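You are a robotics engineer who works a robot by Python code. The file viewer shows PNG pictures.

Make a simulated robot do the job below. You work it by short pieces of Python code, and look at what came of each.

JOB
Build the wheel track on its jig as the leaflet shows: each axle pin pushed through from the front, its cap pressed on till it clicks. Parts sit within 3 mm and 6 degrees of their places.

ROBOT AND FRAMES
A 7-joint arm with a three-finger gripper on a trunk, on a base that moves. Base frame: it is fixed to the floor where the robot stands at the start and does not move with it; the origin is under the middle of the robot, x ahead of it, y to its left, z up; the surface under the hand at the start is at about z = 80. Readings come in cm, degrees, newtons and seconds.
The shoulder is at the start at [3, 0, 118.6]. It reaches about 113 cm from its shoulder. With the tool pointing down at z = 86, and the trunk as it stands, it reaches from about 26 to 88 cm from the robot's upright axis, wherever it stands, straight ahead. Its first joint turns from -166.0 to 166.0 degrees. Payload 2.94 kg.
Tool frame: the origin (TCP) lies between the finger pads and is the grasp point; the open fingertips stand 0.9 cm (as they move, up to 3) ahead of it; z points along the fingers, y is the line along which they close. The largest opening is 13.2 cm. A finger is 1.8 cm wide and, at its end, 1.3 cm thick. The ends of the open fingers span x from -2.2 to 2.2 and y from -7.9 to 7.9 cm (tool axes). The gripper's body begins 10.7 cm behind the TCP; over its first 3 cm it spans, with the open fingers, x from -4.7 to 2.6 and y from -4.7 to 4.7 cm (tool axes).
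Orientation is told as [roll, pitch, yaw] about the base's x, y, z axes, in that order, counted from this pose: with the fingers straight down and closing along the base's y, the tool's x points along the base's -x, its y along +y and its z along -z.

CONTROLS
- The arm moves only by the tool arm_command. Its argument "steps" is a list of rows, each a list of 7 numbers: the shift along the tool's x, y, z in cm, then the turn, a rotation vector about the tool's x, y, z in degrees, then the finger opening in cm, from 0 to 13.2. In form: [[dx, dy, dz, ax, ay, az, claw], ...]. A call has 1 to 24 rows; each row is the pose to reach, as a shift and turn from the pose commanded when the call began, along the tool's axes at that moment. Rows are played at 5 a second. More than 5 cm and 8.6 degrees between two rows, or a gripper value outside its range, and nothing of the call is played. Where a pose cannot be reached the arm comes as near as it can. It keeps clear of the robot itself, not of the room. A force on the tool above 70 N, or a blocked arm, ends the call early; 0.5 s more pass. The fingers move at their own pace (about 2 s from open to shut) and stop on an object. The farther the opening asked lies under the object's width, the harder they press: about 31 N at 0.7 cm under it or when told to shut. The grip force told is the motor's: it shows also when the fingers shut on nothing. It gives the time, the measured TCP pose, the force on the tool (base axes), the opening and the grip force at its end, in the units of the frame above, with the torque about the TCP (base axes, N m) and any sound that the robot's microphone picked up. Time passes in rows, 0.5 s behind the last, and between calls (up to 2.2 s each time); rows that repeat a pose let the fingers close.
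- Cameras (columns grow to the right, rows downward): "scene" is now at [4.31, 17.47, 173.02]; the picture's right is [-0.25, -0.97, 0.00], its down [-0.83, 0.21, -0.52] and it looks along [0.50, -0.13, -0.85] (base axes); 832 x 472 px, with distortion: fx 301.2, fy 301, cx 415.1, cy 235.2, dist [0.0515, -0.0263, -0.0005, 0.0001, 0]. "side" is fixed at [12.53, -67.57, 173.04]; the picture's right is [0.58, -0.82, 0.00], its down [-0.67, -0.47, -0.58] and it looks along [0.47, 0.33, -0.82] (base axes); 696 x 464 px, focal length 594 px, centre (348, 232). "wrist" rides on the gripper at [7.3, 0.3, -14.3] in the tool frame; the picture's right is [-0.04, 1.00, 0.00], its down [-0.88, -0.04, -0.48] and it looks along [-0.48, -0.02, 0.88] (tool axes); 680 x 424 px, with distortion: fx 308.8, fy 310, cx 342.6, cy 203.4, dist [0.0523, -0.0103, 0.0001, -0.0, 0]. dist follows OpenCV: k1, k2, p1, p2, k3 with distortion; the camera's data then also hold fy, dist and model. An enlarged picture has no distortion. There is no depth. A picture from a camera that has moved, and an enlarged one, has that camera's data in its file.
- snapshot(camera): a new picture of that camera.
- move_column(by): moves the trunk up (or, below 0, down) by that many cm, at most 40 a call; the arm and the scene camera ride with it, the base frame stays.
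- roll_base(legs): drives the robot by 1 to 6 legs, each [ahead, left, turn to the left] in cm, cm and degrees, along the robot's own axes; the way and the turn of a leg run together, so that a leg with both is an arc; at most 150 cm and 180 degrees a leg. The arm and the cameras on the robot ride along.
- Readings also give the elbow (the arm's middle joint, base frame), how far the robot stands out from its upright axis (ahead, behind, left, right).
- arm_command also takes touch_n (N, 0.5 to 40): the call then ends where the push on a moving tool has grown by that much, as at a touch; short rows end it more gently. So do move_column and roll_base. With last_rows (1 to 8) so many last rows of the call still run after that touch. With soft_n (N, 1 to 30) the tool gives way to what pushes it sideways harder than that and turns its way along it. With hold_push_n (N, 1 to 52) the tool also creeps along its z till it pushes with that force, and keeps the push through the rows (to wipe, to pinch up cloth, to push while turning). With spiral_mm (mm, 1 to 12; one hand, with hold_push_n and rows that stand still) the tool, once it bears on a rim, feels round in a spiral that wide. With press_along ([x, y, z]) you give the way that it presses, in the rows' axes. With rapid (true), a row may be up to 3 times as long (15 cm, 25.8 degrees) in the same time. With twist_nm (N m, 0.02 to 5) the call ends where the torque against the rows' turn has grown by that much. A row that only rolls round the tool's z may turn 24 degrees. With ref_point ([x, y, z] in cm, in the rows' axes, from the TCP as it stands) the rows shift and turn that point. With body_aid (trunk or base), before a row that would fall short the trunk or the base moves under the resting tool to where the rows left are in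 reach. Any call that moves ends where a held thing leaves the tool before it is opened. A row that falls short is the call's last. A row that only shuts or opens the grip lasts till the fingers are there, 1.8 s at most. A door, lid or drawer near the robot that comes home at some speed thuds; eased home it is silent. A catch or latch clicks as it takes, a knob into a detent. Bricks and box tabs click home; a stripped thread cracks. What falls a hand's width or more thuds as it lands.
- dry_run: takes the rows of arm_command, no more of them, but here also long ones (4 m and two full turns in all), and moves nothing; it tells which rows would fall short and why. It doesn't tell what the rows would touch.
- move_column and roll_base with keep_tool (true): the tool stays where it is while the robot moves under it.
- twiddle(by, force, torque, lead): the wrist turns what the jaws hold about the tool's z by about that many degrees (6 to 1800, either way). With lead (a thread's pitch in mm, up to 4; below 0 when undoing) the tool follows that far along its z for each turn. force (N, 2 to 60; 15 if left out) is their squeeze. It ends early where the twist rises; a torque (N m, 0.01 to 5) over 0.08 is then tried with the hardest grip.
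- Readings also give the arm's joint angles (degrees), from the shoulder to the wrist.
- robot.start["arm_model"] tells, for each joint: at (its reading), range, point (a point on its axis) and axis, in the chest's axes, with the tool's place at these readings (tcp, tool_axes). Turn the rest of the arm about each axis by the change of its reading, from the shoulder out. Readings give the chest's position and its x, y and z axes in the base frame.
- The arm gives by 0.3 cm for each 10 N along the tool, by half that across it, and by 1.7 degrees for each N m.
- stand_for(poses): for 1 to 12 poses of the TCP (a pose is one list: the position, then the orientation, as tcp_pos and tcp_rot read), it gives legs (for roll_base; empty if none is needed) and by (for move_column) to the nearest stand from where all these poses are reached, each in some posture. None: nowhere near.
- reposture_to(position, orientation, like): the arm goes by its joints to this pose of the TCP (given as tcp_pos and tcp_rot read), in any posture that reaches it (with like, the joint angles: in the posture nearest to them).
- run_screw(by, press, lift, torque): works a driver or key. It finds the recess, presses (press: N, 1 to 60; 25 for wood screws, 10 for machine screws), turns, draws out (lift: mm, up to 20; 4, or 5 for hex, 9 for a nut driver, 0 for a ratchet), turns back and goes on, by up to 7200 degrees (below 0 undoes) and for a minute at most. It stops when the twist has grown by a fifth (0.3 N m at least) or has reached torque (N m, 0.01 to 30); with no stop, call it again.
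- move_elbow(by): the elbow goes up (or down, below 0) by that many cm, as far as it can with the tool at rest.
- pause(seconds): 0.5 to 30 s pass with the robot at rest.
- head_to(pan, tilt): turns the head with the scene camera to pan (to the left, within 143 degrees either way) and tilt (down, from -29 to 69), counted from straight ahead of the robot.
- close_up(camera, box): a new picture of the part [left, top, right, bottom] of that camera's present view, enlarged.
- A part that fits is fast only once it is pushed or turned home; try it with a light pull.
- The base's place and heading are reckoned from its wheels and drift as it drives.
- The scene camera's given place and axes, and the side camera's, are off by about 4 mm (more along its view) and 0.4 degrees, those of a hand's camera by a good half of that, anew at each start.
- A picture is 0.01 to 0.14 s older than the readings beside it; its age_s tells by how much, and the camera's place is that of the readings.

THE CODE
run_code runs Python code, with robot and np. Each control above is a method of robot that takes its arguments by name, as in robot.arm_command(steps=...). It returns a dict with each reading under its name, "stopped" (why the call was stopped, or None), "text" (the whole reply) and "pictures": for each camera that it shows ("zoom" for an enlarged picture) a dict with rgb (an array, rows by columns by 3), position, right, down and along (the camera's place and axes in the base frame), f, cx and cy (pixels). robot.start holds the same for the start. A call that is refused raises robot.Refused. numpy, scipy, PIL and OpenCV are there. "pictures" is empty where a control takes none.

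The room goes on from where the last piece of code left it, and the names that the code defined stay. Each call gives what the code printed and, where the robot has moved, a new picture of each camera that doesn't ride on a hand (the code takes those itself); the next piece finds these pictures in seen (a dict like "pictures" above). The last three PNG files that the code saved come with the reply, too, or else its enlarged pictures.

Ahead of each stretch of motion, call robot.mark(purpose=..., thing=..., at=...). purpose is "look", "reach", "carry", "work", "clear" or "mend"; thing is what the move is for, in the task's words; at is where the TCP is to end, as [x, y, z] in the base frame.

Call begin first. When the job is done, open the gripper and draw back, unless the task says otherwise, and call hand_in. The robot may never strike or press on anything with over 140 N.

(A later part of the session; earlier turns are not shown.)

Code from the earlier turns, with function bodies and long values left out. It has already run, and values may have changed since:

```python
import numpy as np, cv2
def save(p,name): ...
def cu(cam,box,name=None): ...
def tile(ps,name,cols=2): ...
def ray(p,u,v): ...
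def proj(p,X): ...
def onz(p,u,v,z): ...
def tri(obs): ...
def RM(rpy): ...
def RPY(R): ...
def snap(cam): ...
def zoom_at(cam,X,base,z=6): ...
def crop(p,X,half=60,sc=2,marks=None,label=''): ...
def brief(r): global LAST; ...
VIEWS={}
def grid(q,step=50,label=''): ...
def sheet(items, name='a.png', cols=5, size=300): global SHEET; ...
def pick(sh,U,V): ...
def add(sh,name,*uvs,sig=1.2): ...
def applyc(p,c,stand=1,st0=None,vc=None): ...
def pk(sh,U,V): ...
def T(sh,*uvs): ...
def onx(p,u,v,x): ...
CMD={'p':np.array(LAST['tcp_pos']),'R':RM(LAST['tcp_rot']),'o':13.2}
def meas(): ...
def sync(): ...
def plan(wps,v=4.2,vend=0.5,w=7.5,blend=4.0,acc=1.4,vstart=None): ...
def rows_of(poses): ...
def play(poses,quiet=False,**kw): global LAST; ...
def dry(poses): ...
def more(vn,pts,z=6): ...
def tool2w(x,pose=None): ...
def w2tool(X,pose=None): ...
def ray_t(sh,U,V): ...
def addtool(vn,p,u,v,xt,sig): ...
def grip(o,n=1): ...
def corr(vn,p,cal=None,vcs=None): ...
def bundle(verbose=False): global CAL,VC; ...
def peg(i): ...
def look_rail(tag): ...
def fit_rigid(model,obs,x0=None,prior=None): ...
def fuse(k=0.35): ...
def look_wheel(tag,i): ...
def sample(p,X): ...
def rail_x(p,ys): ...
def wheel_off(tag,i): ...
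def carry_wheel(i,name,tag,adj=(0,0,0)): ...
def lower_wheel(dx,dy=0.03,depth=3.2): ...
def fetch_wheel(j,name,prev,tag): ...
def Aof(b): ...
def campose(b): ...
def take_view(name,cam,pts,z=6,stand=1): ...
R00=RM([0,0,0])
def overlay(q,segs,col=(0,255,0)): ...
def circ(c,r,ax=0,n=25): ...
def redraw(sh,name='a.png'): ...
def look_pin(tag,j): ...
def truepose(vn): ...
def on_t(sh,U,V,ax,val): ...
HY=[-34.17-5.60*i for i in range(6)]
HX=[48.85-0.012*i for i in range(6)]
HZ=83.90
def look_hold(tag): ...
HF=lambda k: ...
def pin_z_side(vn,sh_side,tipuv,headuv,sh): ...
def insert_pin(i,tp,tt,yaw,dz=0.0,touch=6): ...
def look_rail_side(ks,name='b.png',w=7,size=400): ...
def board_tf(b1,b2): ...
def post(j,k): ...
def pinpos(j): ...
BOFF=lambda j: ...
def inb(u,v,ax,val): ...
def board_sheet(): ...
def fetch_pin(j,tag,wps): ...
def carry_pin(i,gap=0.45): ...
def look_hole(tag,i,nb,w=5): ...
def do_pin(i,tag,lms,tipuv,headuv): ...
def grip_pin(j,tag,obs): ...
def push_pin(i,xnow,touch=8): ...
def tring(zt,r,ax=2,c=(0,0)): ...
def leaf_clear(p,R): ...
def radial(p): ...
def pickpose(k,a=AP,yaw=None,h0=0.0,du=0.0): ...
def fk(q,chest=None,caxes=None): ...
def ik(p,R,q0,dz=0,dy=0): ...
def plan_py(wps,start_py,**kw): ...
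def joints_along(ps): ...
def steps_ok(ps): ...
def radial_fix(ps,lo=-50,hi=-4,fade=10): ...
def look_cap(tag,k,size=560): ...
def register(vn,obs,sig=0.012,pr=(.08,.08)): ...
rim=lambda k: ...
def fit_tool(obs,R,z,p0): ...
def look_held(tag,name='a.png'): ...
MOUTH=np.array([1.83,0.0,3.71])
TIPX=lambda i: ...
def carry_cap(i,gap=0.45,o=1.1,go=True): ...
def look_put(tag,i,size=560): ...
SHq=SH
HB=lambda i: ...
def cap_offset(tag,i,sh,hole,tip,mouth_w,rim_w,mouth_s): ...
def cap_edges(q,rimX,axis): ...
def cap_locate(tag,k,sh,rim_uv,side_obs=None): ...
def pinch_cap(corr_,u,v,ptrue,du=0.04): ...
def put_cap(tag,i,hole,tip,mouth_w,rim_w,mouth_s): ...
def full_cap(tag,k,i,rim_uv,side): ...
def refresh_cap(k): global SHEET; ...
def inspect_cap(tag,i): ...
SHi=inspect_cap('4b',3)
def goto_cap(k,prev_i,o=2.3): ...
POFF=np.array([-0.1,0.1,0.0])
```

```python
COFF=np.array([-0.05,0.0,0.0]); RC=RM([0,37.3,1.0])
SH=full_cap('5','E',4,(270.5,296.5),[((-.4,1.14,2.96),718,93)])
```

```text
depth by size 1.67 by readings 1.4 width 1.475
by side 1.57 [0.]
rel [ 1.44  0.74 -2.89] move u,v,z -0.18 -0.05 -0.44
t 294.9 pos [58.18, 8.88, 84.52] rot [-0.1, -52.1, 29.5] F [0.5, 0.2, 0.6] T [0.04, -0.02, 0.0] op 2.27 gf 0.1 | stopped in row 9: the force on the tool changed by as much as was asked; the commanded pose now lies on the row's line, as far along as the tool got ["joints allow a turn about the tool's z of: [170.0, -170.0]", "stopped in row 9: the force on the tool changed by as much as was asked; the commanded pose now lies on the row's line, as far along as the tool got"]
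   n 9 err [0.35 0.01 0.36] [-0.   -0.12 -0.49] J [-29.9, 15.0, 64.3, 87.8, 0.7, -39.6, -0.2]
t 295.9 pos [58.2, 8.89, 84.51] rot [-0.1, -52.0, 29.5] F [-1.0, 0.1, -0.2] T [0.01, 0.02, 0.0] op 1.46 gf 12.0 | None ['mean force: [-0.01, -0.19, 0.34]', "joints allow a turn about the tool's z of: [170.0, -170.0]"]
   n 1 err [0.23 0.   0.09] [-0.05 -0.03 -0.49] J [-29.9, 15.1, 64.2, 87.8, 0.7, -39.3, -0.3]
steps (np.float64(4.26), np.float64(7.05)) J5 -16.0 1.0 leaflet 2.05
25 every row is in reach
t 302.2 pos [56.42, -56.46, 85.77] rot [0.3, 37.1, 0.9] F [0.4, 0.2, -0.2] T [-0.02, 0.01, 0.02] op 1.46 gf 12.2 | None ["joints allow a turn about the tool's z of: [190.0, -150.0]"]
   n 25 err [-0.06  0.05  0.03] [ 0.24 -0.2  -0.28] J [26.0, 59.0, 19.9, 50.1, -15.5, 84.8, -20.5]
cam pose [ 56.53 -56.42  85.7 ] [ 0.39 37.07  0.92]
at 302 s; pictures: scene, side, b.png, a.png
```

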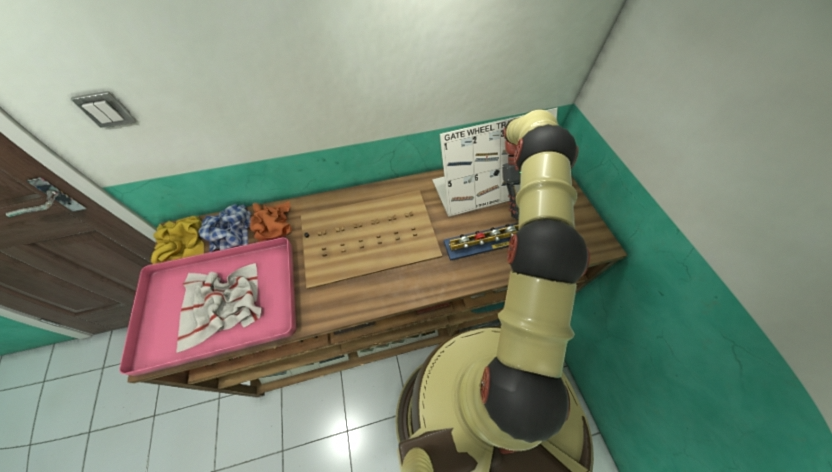

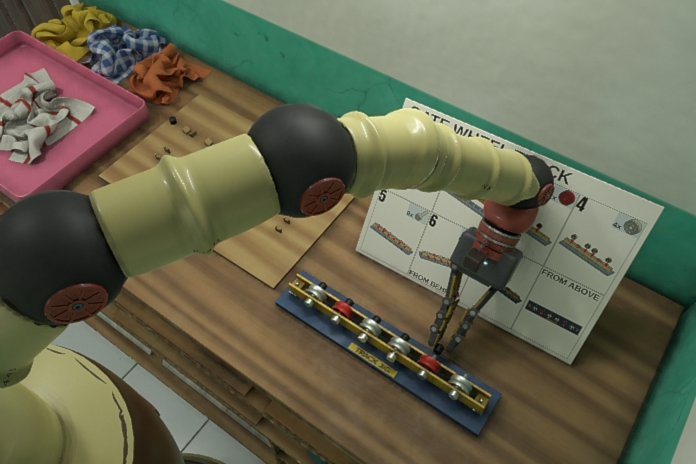

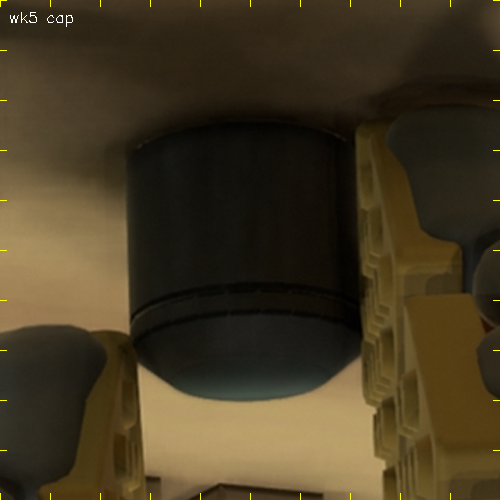

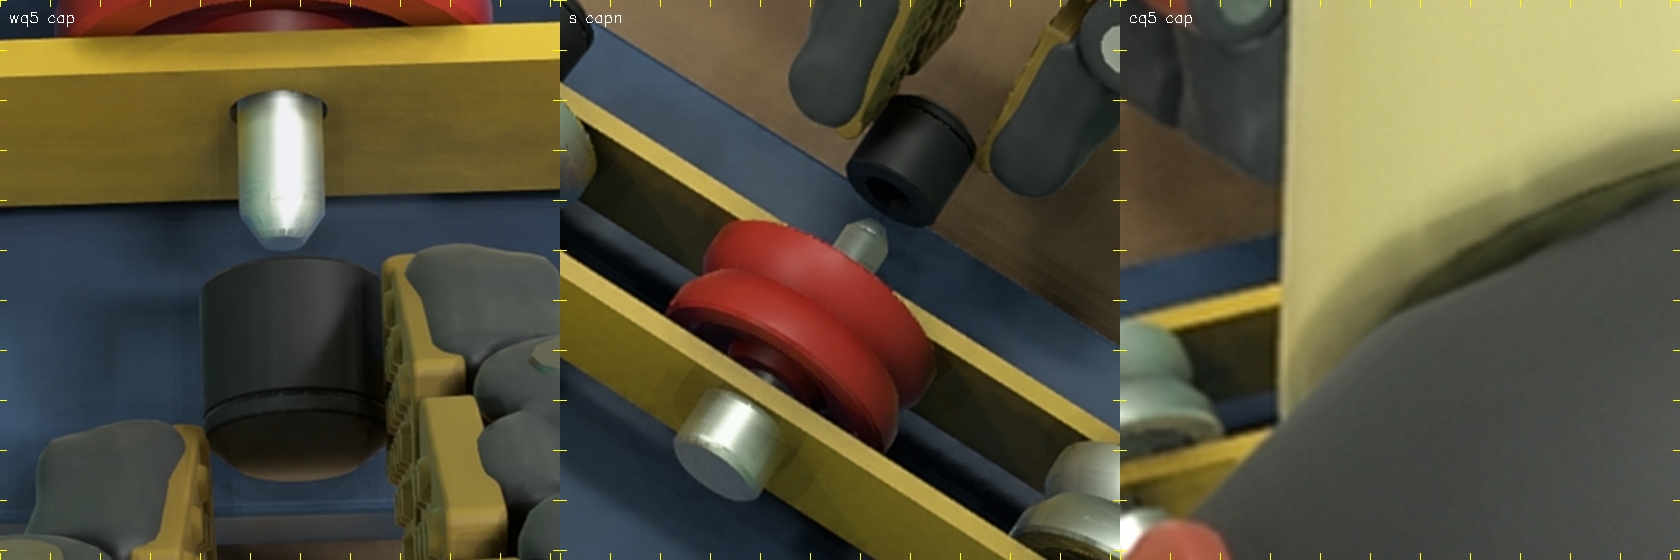

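```python
def put_cap(tag,i,hole,tip,mouth_w,rim_w,mouth_s):
    tp,tipX,M=cap_offset(tag,i,SH,hole,tip,mouth_w,rim_w,mouth_s)
    sh=np.array([0,tipX[1]-M[1],83.87-M[2]]); trav=M[0]-(HX[i]+2.60); gap=M[0]-0.03-tipX[0]; print('shift',sh,'gap',round(gap,2),'travel',round(trav,2))
    assert np.abs(sh).max()<0.5 and gap>0.08
    robot.mark(purpose='work',thing='cap',at=list(tp[0]+sh-[trav,0,0]))
    p0=CMD['p']+sh; xs=[max(gap-0.4,0)*0.5,max(gap-0.2,0.03),gap]; xs+=list(np.linspace(gap,trav,7)[1:])
    r=play([(p0+[-x,0,0],RC,1.1) for x in xs],touch_n=4)
    X=np.array([TIPX(i)-1.0,HY[i],HZ]); V=take_view('wr'+tag,'wrist',{'cap':X+[0.8,0,0]},z=5); more('s',{'capn':X})
    return sheet([('wr'+tag,'cap',X+[0.8,0,0],4.5),('s','capn',X,8)],'a.png',cols=2,size=420)
SHr=put_cap('5',4,(278.5,110),(284,243),(292,294),(296,431),(890,193))
```

```text
reg [-0.11 -0.02  0.05 -0.    0.    0.  ] res [0.]
true [ 56.41 -56.44  85.75] [ 0.39 37.07  0.92] true-cmd [-0.06  0.07  0.01]
tip [ 52.4  -56.55  83.84] mouth [ 52.9 -56.5  84. ] [0.0, 0.0] in tool [ 1.75 -0.02  3.51] by model [ 52.72 -56.47  83.89] rim [ 54.03 -56.49  84.  ] yaw 0.1
shift [ 0.   -0.06 -0.13] gap 0.46 travel 1.49
t 304.4 pos [54.88, -56.49, 85.57] rot [0.2, 37.0, 0.7] F [0.0, 1.1, 0.1] T [0.02, -0.01, 0.01] op 1.46 gf 11.9 | None ["joints allow a turn about the tool's z of: [190.0, -150.0]"]
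   n 9 err [-0.1   0.07 -0.04] [ 0.16 -0.3  -0.42] J [26.6, 56.6, 21.6, 52.9, -15.9, 82.6, -20.4]
at 305 s; pictures: scene, side, a.png
```

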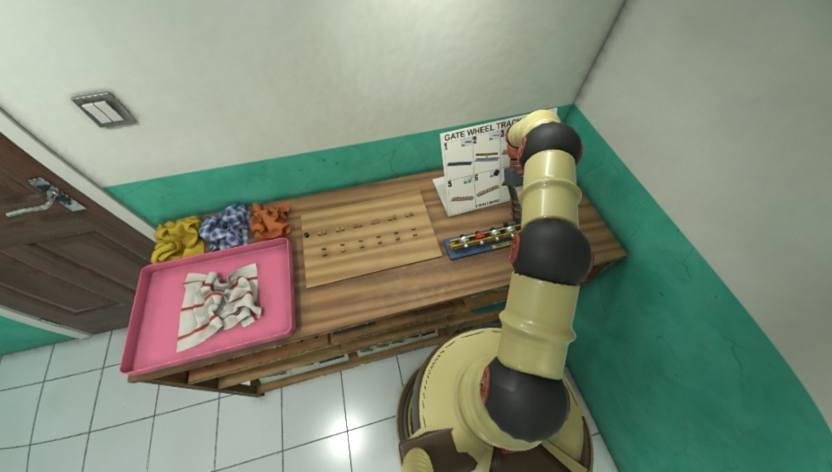

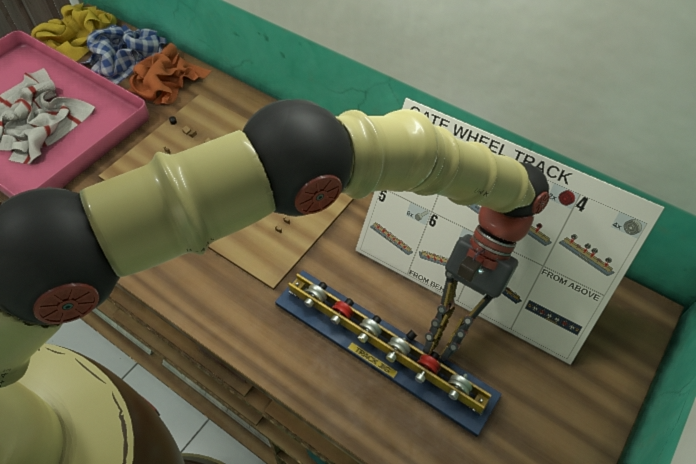

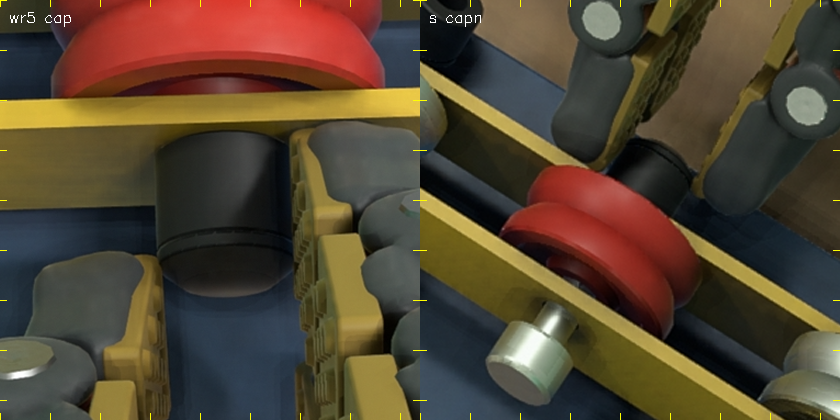

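```python
SHq5=SH
def big(q,box,s=3): 
    x0,y0,x1,y1=box; qq=dict(q); qq['rgb']=cv2.resize(q['rgb'][y0:y1,x0:x1],None,fx=s,fy=s,interpolation=cv2.INTER_CUBIC); qq.update(f=q['f']*s,cx=(q['cx']-x0+.5)*s-.5,cy=(q['cy']-y0+.5)*s-.5); return qq
out=[]
for sh,i,ty in ((SHq,0,-34.17),(SHq5,4,-56.55)):
    q=big(sh[1],(240,100,420,280)); tX=np.array([TIPX(i),ty,83.84]); overlay(q,[circ(tX,.15),circ(tX-[.32,0,0],.335),[tX+[-.32,.335,0],tX+[-1,.335,0]],[tX+[-.32,-.335,0],tX+[-1,-.335,0]]]); out.append(q['rgb'])
    q=big(sh[1],(80,360,260,540)); overlay(q,[circ(HF(i)+[-.94,0,-.06],.66)]); out.append(q['rgb'])
tile(out,'b.png',4)
SHi=inspect_cap('5',4)
```

```text
at 305 s; pictures: a.png
```

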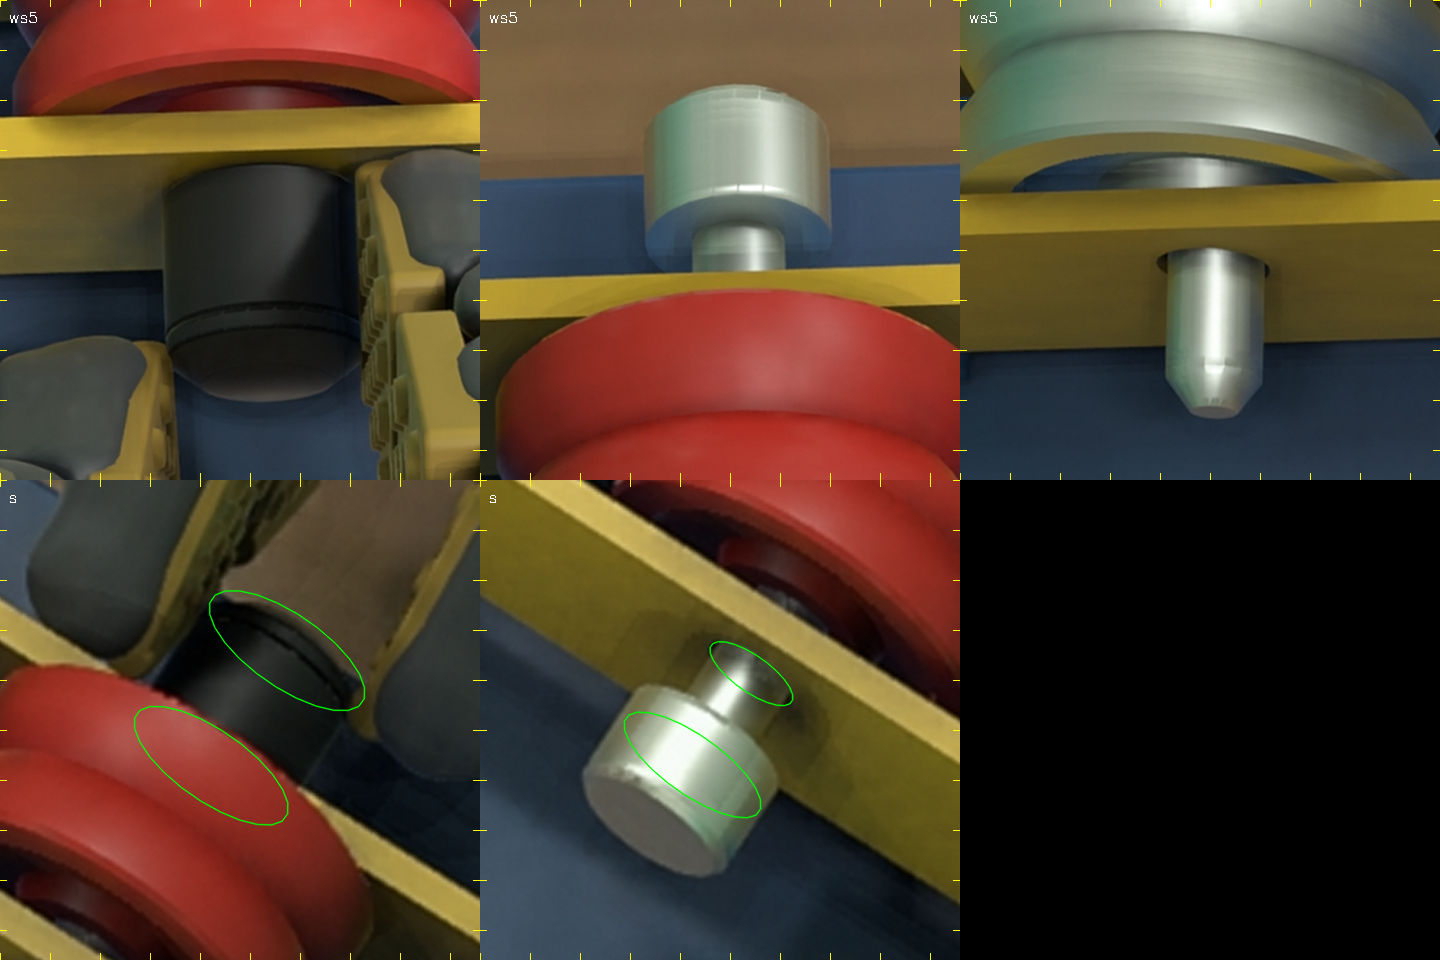

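```python
print(CMD, meas())
```

```text
{'p': array([ 54.98, -56.56,  85.61]), 'R': array([[-0.8 , -0.02, -0.61],
       [-0.01,  1.  , -0.01],
       [ 0.61, -0.  , -0.8 ]]), 'o': 1.1} (array([ 54.88, -56.49,  85.57]), array([[-0.8 , -0.01, -0.6 ],
       [-0.01,  1.  , -0.  ],
       [ 0.6 ,  0.  , -0.8 ]]))
at 305 s; pictures: none, as the robot has not moved
```

```python
sh=inspect_cap('5c',4)
```

```text
at 305 s; pictures: a.png
```

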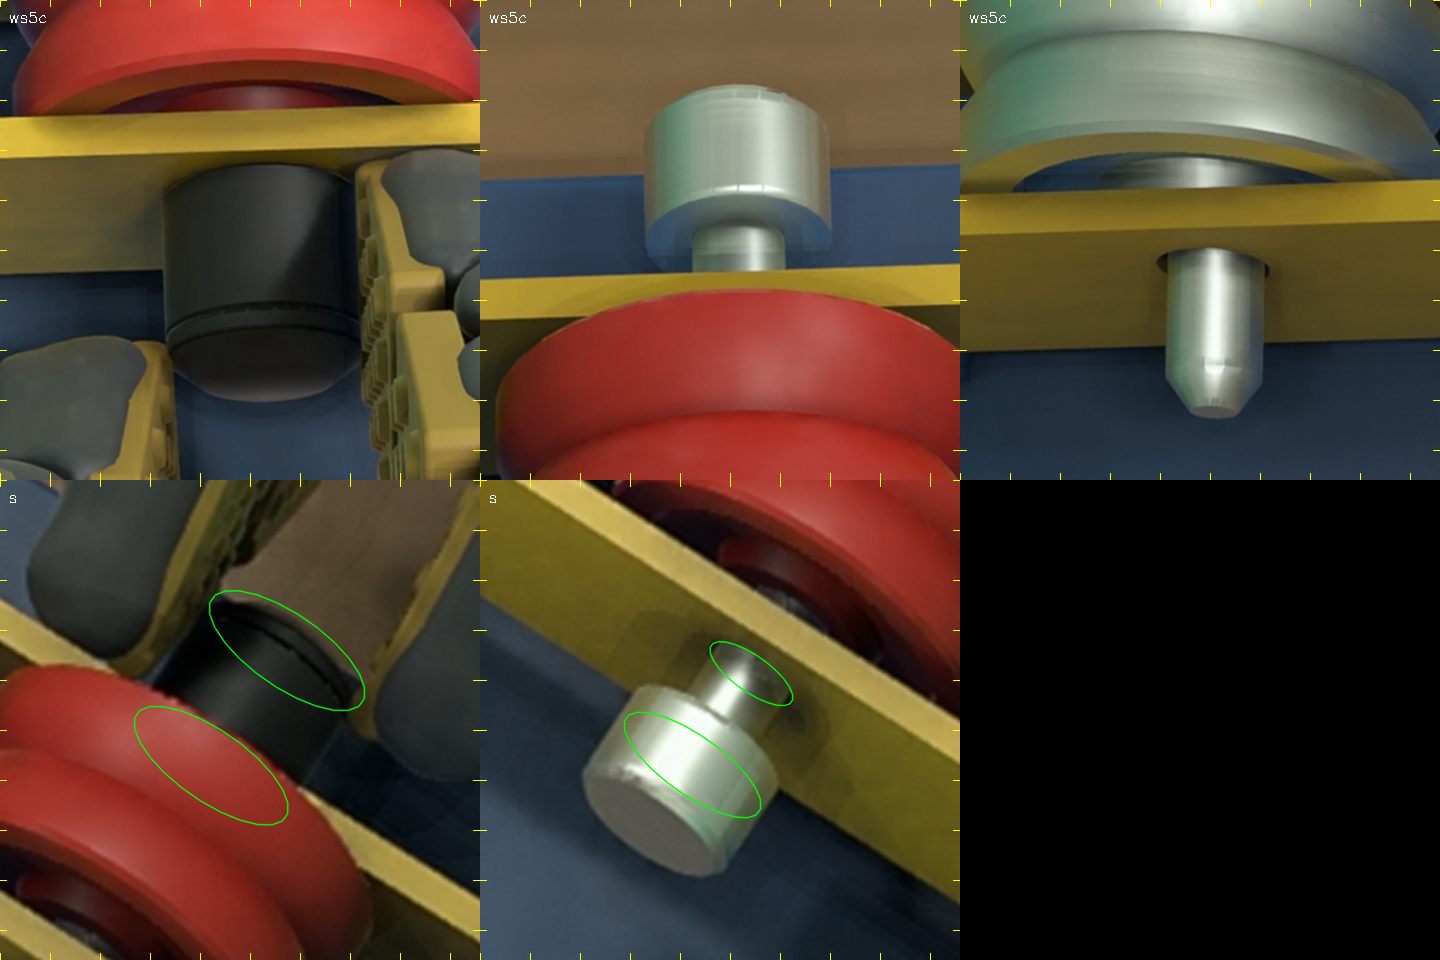

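```python
i=4; o=1.1
p0=CMD['p'].copy()
front=np.array([44.45,HY[i]-1.35,85.95])
wps=[(p0+[0.75,0,0],RC,o),(p0+[0.9,0,2.0],RC,o),(np.array([53.5,HY[i]-0.3,91.8]),RM([0,28,0]),o),(np.array([45.0,HY[i]-1.2,91.8]),RM([0,4,0]),o),(front+[-0.3,0,2.0],R00,o),(front,R00,o)]
ps=plan(wps,v=3.2,w=6.5,vend=0.5,acc=0.7,vstart=0.4,blend=2.5)
# clearance of cap's lowest point / finger tips over wheels
capc=[MOUTH+np.array([-0.6*0.74,0,0.8*0.74]),MOUTH+np.array([-0.6*0.74-1.1,0,0.8*0.74-0.8]),np.array([-2.2,1,2.95]),np.array([2.2,1,2.95])]
for p,R,_ in ps: print(p,RPY(R),[tuple((p+R@c)[[0,2]].round(1)) for c in capc], round(leaf_clear(p,R),1))
print(steps_ok(ps)); dry(ps)
```

```text
[ 55.38 -56.56  85.61] [-0.  37.3  1. ] [(np.float64(51.7), np.float64(83.0)), (np.float64(53.0), np.float64(83.0)), (np.float64(55.3), np.float64(81.9)), (np.float64(51.8), np.float64(84.6))] 2.9
[ 55.79 -56.56  86.34] [-0.  37.3  1. ] [(np.float64(52.1), np.float64(83.8)), (np.float64(53.4), np.float64(83.7)), (np.float64(55.7), np.float64(82.7)), (np.float64(52.2), np.float64(85.3))] 2.9
[ 55.6  -56.6   88.03] [-0.01 36.22  0.88] [(np.float64(51.9), np.float64(85.4)), (np.float64(53.3), np.float64(85.4)), (np.float64(55.6), np.float64(84.4)), (np.float64(52.1), np.float64(87.0))] 4.5
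[ 54.42 -56.75  90.15] [-0.02 31.6   0.38] [(np.float64(51.0), np.float64(87.2)), (np.float64(52.3), np.float64(87.3)), (np.float64(54.7), np.float64(86.5)), (np.float64(51.0), np.float64(88.8))] 8.7
[ 52.55 -56.97  91.68] [-0.   25.38  0.03] [(np.float64(49.5), np.float64(88.4)), (np.float64(50.8), np.float64(88.6)), (np.float64(53.3), np.float64(88.1)), (np.float64(49.3), np.float64(90.0))] 12.3
[ 50.31 -57.21  91.8 ] [ 0.   18.99  0.  ] [(np.float64(47.6), np.float64(88.2)), (np.float64(48.9), np.float64(88.6)), (np.float64(51.4), np.float64(88.3)), (np.float64(47.3), np.float64(89.7))] 15.6
[ 48.04 -57.45  91.8 ] [ 0.   12.59  0.  ] [(np.float64(45.8), np.float64(87.9)), (np.float64(47.0), np.float64(88.4)), (np.float64(49.5), np.float64(88.4)), (np.float64(45.3), np.float64(89.4))] 18.8
[ 45.98 -57.67  91.75] [0.   6.74 0.  ] [(np.float64(44.1), np.float64(87.6)), (np.float64(45.3), np.float64(88.3)), (np.float64(47.8), np.float64(88.6)), (np.float64(43.4), np.float64(89.1))] 21.8
[ 44.81 -57.81  90.63] [0.   2.98 0.  ] [(np.float64(43.2), np.float64(86.4)), (np.float64(44.3), np.float64(87.1)), (np.float64(46.9), np.float64(87.6)), (np.float64(42.5), np.float64(87.8))] 23.0
[ 44.35 -57.89  88.83] [0.   0.92 0.  ] [(np.float64(42.9), np.float64(84.6)), (np.float64(44.0), np.float64(85.3)), (np.float64(46.5), np.float64(85.8)), (np.float64(42.1), np.float64(85.9))] 22.9
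[ 44.25 -57.92  87.4 ] [0.   0.05 0.  ] [(np.float64(42.9), np.float64(83.1)), (np.float64(44.0), np.float64(83.9)), (np.float64(46.4), np.float64(84.4)), (np.float64(42.0), np.float64(84.5))] 22.4
[ 44.38 -57.92  86.44] [0. 0. 0.] [(np.float64(43.0), np.float64(82.1)), (np.float64(44.1), np.float64(82.9)), (np.float64(46.6), np.float64(83.5)), (np.float64(42.2), np.float64(83.5))] 21.8
[ 44.45 -57.92  85.95] [0. 0. 0.] [(np.float64(43.1), np.float64(81.6)), (np.float64(44.2), np.float64(82.4)), (np.float64(46.7), np.float64(83.0)), (np.float64(42.2), np.float64(83.0))] 21.5
(np.float64(2.43), np.float64(6.4))
13 every row is in reach
at 305 s; pictures: scene, side
```

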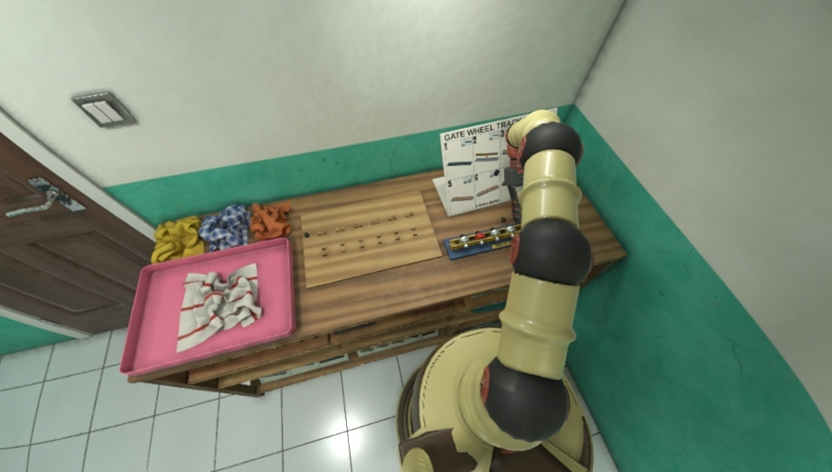

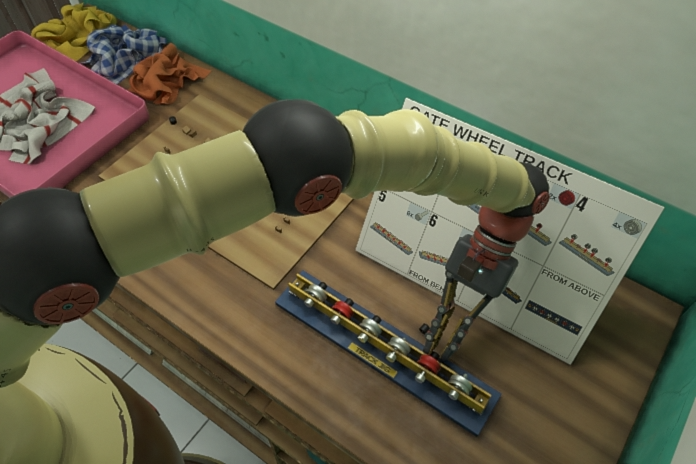

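```python
ps2=[(p0+[0.3,0,0],RC,o),(p0+[0.7,0,0.05],RC,o),(p0+[0.95,0,0.8],RC,o),(ps[2][0]+[0.25,0,0],ps[2][1],o)]+ps[3:]
robot.mark(purpose='mend',thing='axle pin',at=list(front))
r=play(ps2)
X=HF(4)+[-1.5,0,0]
V=take_view('wm5','wrist',{'head':X},z=4); more('s',{'headn':X},z=5)
sh=sheet([('wm5','head',X,7),('s','headn',X,9)],'a.png',cols=2,size=600)
print(V['pos'],RPY(V['R']))
```

```text
t 308.2 pos [44.27, -57.88, 85.9] rot [-0.1, -0.1, -0.1] F [-0.2, -0.4, -0.1] T [0.0, 0.04, 0.03] op 1.46 gf 12.2 | None ["joints allow a turn about the tool's z of: [210.0, -130.0]"]
   n 14 err [-0.18  0.04 -0.05] [-0.1 -0.1 -0.1] J [40.7, 20.3, 41.4, 88.3, 0.0, 29.6, -40.4]
[ 44.46 -57.73  85.91] [-0.11 -0.02 -0.2 ]
at 308 s; pictures: scene, side, a.png
```

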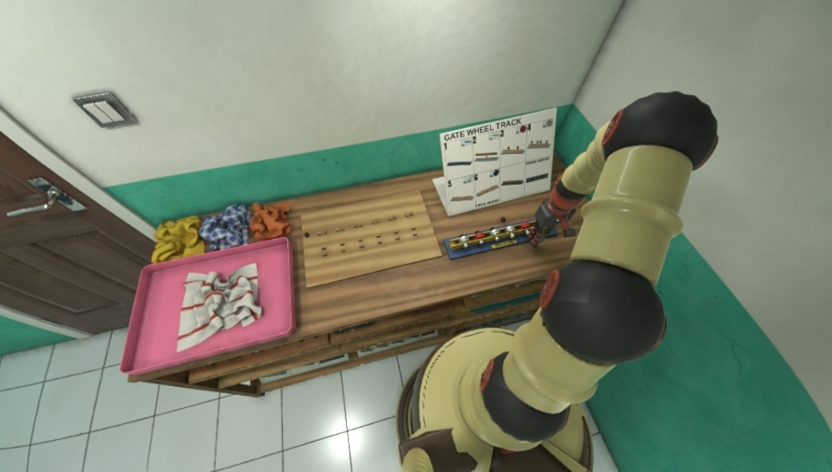

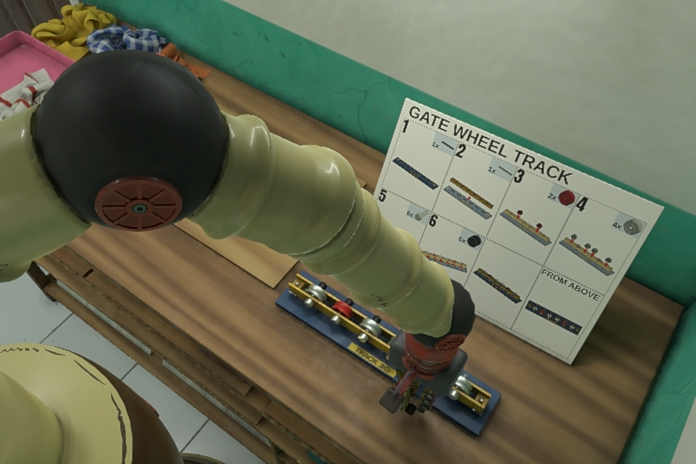

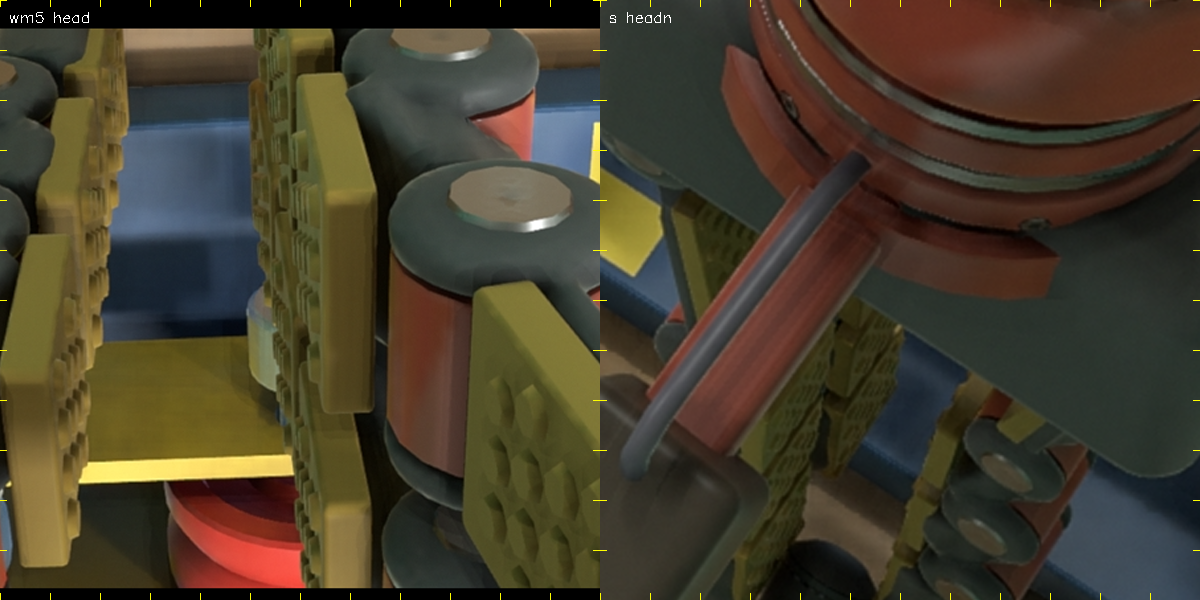

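```python
r=robot.close_up(camera='scene',box=[440,185,560,265]); z=r['pictures']['zoom']
from PIL import Image
Image.fromarray(z['rgb']).save('a.png')
r=robot.snapshot(camera='wrist'); Image.fromarray(r['pictures']['wrist']['rgb']).save('b.png')
```

```text
at 308 s; pictures: a.png, b.png
```

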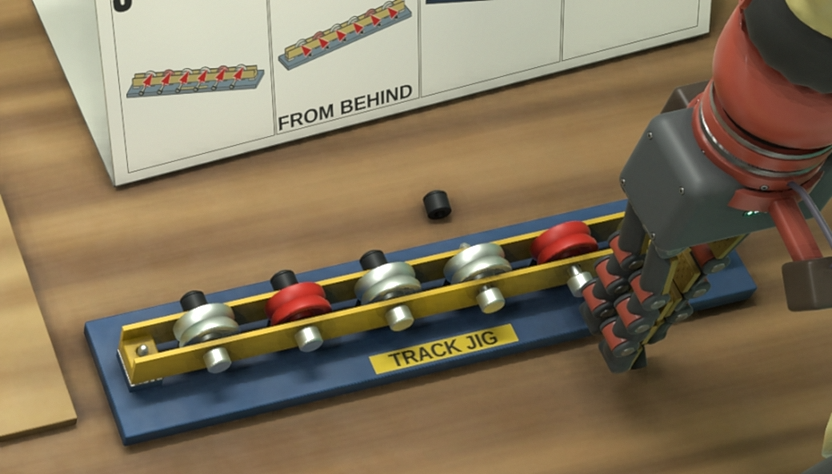

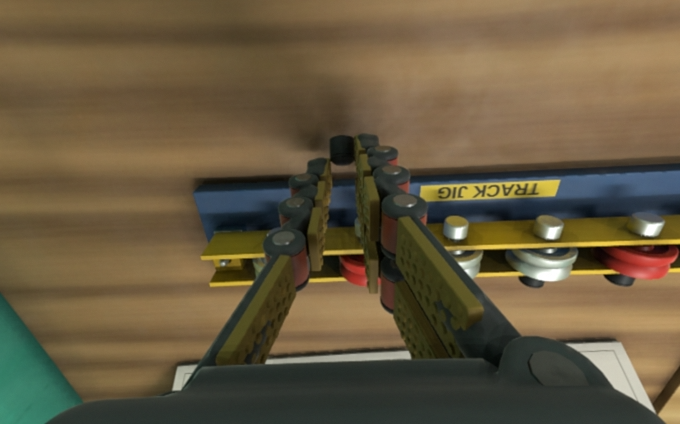

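```python
i=4
b=CMD['p'].copy(); off=0.08   # cmd - true along x
home=HX[i]-0.94-2.2+off
robot.mark(purpose='mend',thing='axle pin',at=[HX[i]-3.14,HY[i]-1.35,86.0])
ps=[(np.array([x,b[1],b[2]+z]),R00,1.1) for x,z in ((44.85,0),(45.2,0.03),(home-0.3,0.06),(home-0.1,0.08),(home+0.12,0.08),(home+0.3,0.08))]
r=play(ps,touch_n=5)
print('head face',r['tcp_pos'][0]+2.2,HX[i]-0.94, CMD)
Xc=np.array([57.5,-51,81])
take_view('cf4','scene',{'cap':Xc,'p5':HF(4),'p4':HF(3)})
print(onz(corr('cf4',VIEWS['cf4']['base']),503,219,80.95))
sh=sheet([('cf4','cap',Xc,12),('cf4','p5',HF(4),8),('cf4','p4',HF(3),8)],'a.png',cols=3,size=500)
```

```text
t 309.7 pos [45.71, -57.77, 86.06] rot [0.0, 0.0, -0.2] F [-5.1, -1.0, 0.2] T [0.0, 0.11, 0.04] op 1.46 gf 11.6 | None ["joints allow a turn about the tool's z of: [210.0, -130.0]"]
   n 6 err [-0.33  0.15  0.03] [ 0.   0.  -0.2] J [39.6, 21.7, 40.6, 86.6, -0.1, 30.9, -39.2]
head face 47.910000000000004 47.862 {'p': array([ 46.04, -57.92,  86.03]), 'R': array([[-1.,  0.,  0.],
       [ 0.,  1.,  0.],
       [ 0.,  0., -1.]]), 'o': 1.1}
[ 56.91 -52.15  80.95]
at 310 s; pictures: scene, side, a.png
```

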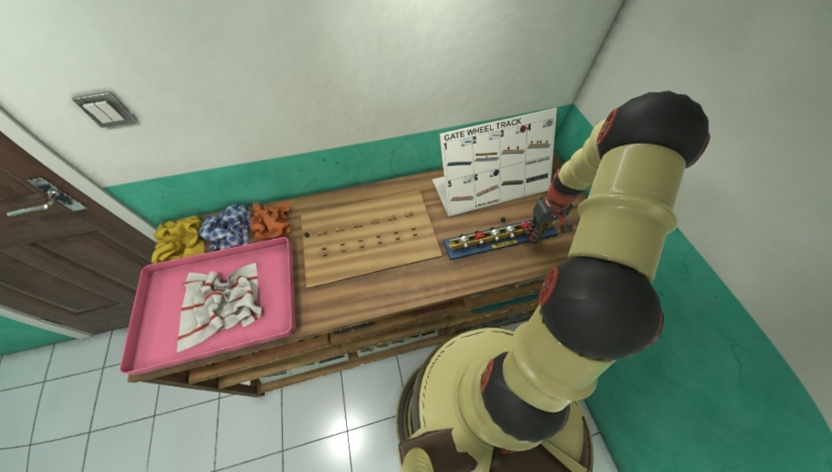

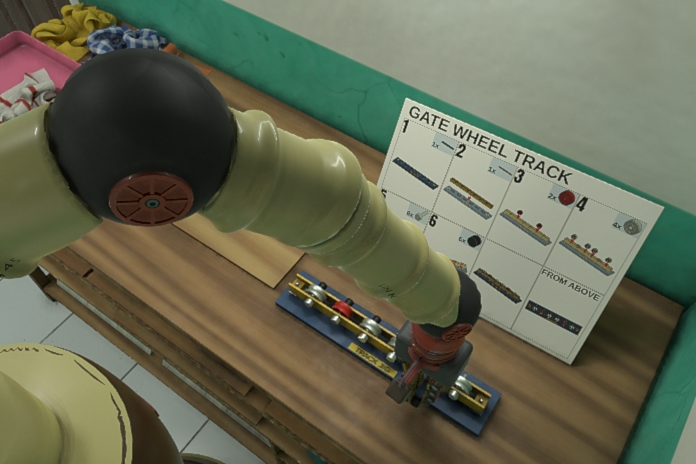

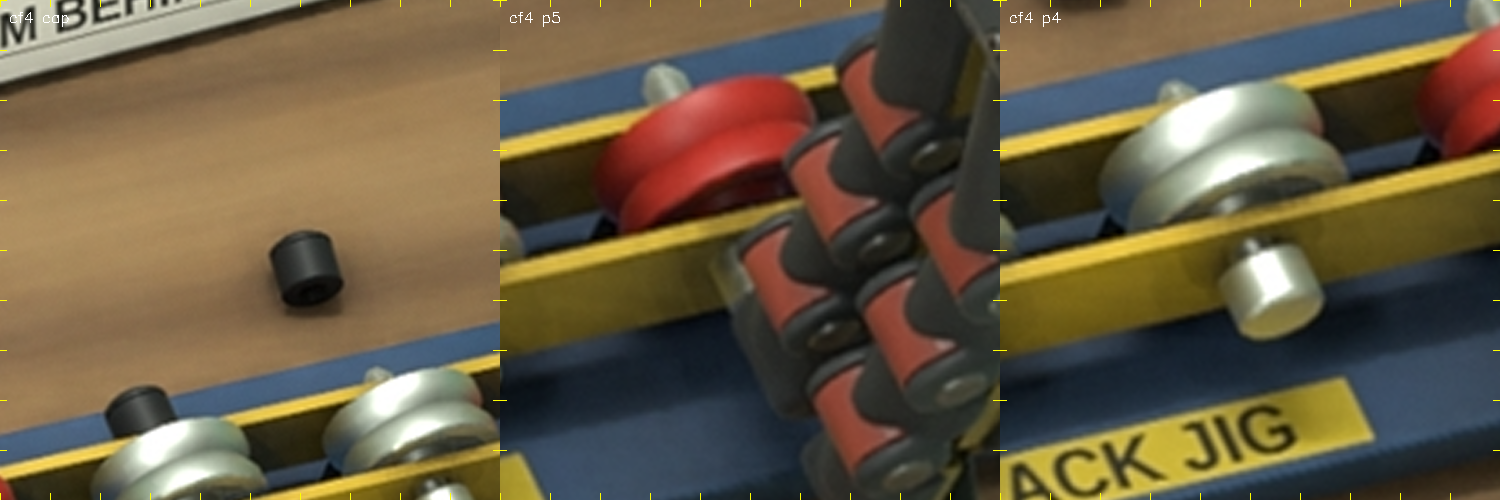

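```python
b=CMD['p'].copy(); i=3; off=0.15
home=HX[i]-0.94-2.2+off; y=b[1]+5.6-0.1; z=85.97
robot.mark(purpose='mend',thing='axle pin',at=[HX[i]-3.14,HY[i]-1.35,86.0])
ps=[(np.array(p),R00,1.1) for p in [(45.3,b[1],z),(44.85,b[1]+0.9,z),(44.75,b[1]+2.8,z),(44.8,y-0.9,z),(45.0,y-0.1,z),(45.3,y,z),(home-0.3,y,z+0.03),(home-0.1,y,z+0.05),(home+0.1,y,z+0.05),(home+0.25,y,z+0.05)]]
r=play(ps)
print('head face',r['tcp_pos'][0]+2.2,HX[i]-0.94, CMD)
take_view('cf4b','scene',{'cap':Xc,'p5':HF(4),'p4':HF(3)})
sh=sheet([('cf4b','cap',Xc,12),('cf4b','p5',HF(4),8),('cf4b','p4',HF(3),8)],'a.png',cols=3,size=500)
```

```text
t 311.9 pos [45.86, -52.33, 85.95] rot [0.2, 0.1, -0.2] F [-2.7, 0.2, 1.0] T [0.0, 0.1, 0.03] op 1.46 gf 11.5 | None ["joints allow a turn about the tool's z of: [200.0, -130.0]"]
   n 10 err [-0.21  0.09 -0.07] [ 0.2  0.1 -0.2] J [35.1, 18.1, 42.5, 91.2, 0.5, 28.1, -35.3]
head face 48.06 47.874 {'p': array([ 46.07, -52.42,  86.02]), 'R': array([[-1.,  0.,  0.],
       [ 0.,  1.,  0.],
       [ 0.,  0., -1.]]), 'o': 1.1}
at 312 s; pictures: scene, side, a.png
```

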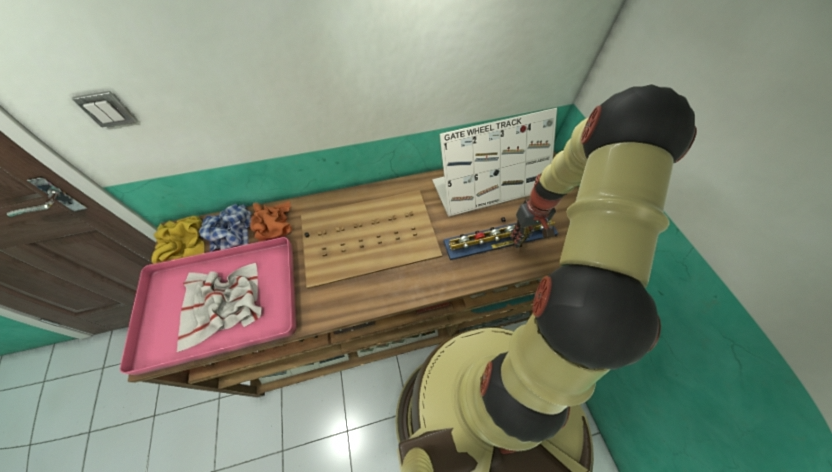

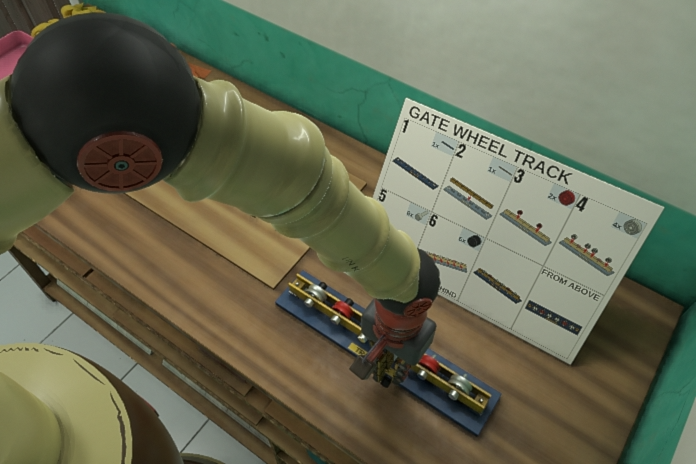

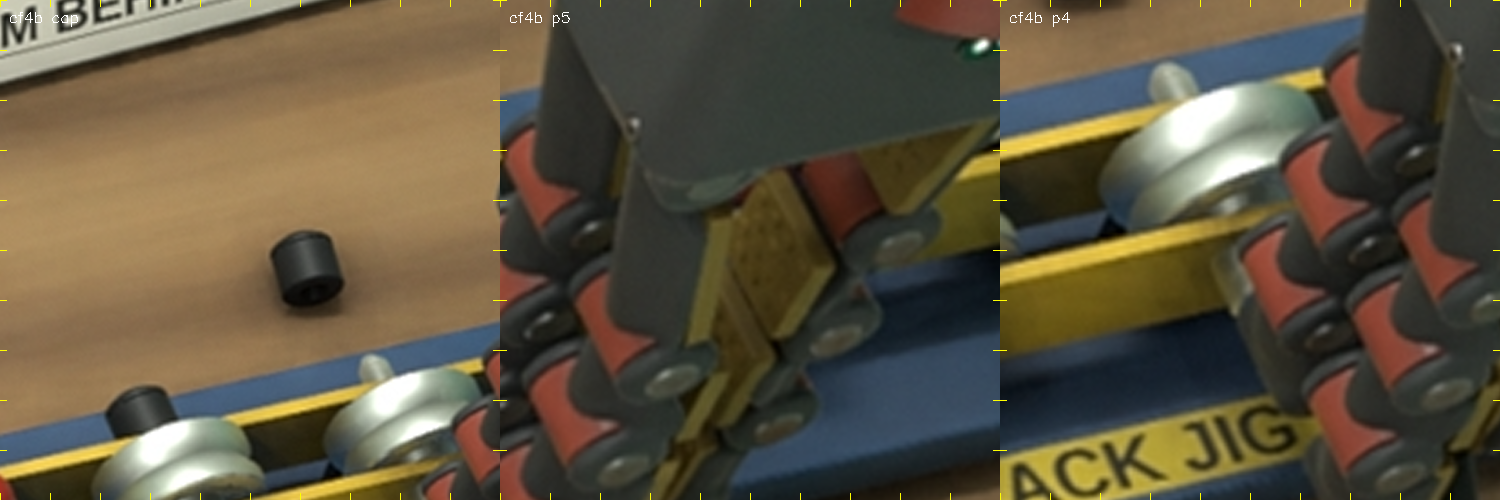

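```python
more('cf4b',{'c%d'%k:HB(k)+[0.6,0,0] for k in range(3)}); more('s',{'c%d'%k:HB(k)+[0.6,0,0] for k in range(3)})
sh=sheet([('cf4b','c%d'%k,HB(k)+[0.0,0,0],6) for k in range(3)]+[('s','c%d'%k,HB(k)+[0.0,0,0],6) for k in range(3)],'a.png',cols=3,size=480)
for k in range(6):
    overlay(sh[k],[circ(HB(k%3)+[0.12+1.25,0,-.06],.745),circ(HF(k%3)+[-.94,0,-.07],.66)])
redraw(sh)
```

```text
at 312 s; pictures: a.png
```

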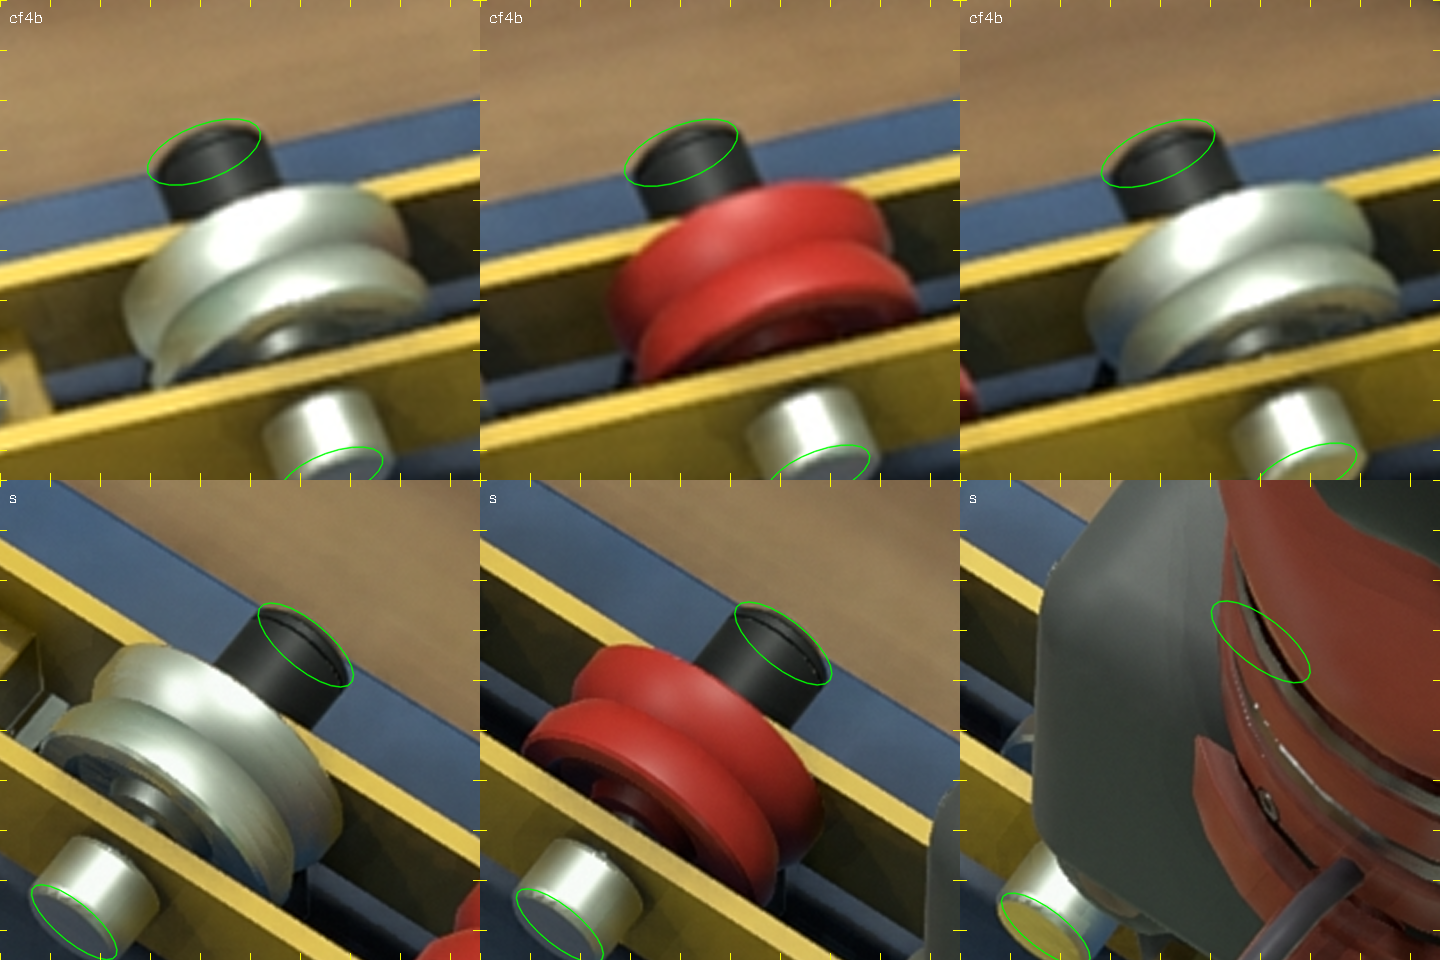

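```python
i=4;o=1.1;p0=CMD['p'].copy()
pre=np.array([TIPX(i)+0.45,HY[i],HZ+0.03])-RC@MOUTH+COFF
wps=[(p0+[-1.0,0,0.2],R00,o),(p0+[-1.3,-0.2,3.0],R00,o),(np.array([45.6,-53.4,91.8]),RM([0,5,0]),o),(np.array([54.8,HY[i]+0.3,91.8]),RM([0,31,0]),o),(pre+[0.25,0,2.5],RC,o),(pre+[0.15,0,0.6],RC,o),(pre,RC,o)]
ps=plan(wps,v=3.4,w=6.8,vend=0.35,acc=0.9,vstart=0.6,blend=2.5)
for p,R,_ in ps: print(p,RPY(R),[tuple(map(float,(p+R@c)[[0,2]].round(1))) for c in capc], round(leaf_clear(p,R),1))
print(steps_ok(ps)); dry(ps)
robot.mark(purpose='carry',thing='cap',at=list(pre))
r=play(ps)
SH=look_put('5b',4)
```

```text
[ 45.55 -52.42  86.13] [0. 0. 0.] [(44.2, 81.8), (45.3, 82.6), (47.7, 83.2), (43.3, 83.2)] 20.4
[ 44.98 -52.48  87.08] [0. 0. 0.] [(43.6, 82.8), (44.7, 83.6), (47.2, 84.1), (42.8, 84.1)] 21.4
[ 44.93 -52.72  89.18] [0.   0.76 0.  ] [(43.5, 84.9), (44.6, 85.7), (47.1, 86.2), (42.7, 86.3)] 22.4
[ 45.83 -53.42  91.52] [0.   5.39 0.  ] [(44.1, 87.4), (45.2, 88.1), (47.7, 88.4), (43.4, 88.8)] 21.9
[ 47.86 -54.1   91.8 ] [ 0.   11.38  0.  ] [(45.7, 87.9), (46.9, 88.4), (49.4, 88.5), (45.1, 89.3)] 19.1
[ 50.01 -54.78  91.8 ] [ 0.   17.48  0.  ] [(47.4, 88.1), (48.7, 88.5), (51.2, 88.3), (47.0, 89.6)] 16.0
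[ 52.17 -55.45  91.8 ] [ 0.   23.57  0.  ] [(49.2, 88.4), (50.5, 88.7), (53.0, 88.2), (49.0, 90.0)] 13.0
[ 54.28 -56.09  91.6 ] [-0.   29.57  0.05] [(50.9, 88.5), (52.3, 88.7), (54.7, 88.0), (50.9, 90.1)] 10.0
[ 55.71 -56.38  90.13] [-0.02 33.98  0.46] [(52.2, 87.3), (53.5, 87.4), (55.9, 86.5), (52.2, 88.9)] 6.5
[ 56.57 -56.49  88.35] [-0.   36.83  0.92] [(52.9, 85.7), (54.2, 85.7), (56.5, 84.7), (53.0, 87.3)] 3.5
[ 56.66 -56.51  86.94] [-0.  37.3  1. ] [(52.9, 84.4), (54.3, 84.3), (56.6, 83.3), (53.1, 85.9)] 2.5
[ 56.55 -56.51  86.08] [-0.  37.3  1. ] [(52.8, 83.5), (54.2, 83.5), (56.5, 82.4), (53.0, 85.1)] 2.1
[ 56.48 -56.51  85.77] [-0.  37.3  1. ] [(52.8, 83.2), (54.1, 83.2), (56.4, 82.1), (52.9, 84.8)] 2.1
(np.float64(2.6), np.float64(6.09))
13 every row is in reach
t 315.1 pos [56.39, -56.46, 85.75] rot [0.2, 37.0, 0.8] F [0.3, 0.2, -0.5] T [-0.01, 0.03, 0.01] op 1.46 gf 11.4 | None ["joints allow a turn about the tool's z of: [190.0, -150.0]"]
   n 13 err [-0.09  0.05 -0.02] [ 0.16 -0.3  -0.32] J [26.1, 59.0, 19.8, 50.4, -15.5, 84.6, -20.6]
cam pose [ 56.56 -56.47  85.82] [ 0.21 37.09  0.91]
at 315 s; pictures: scene, side, a.png
```

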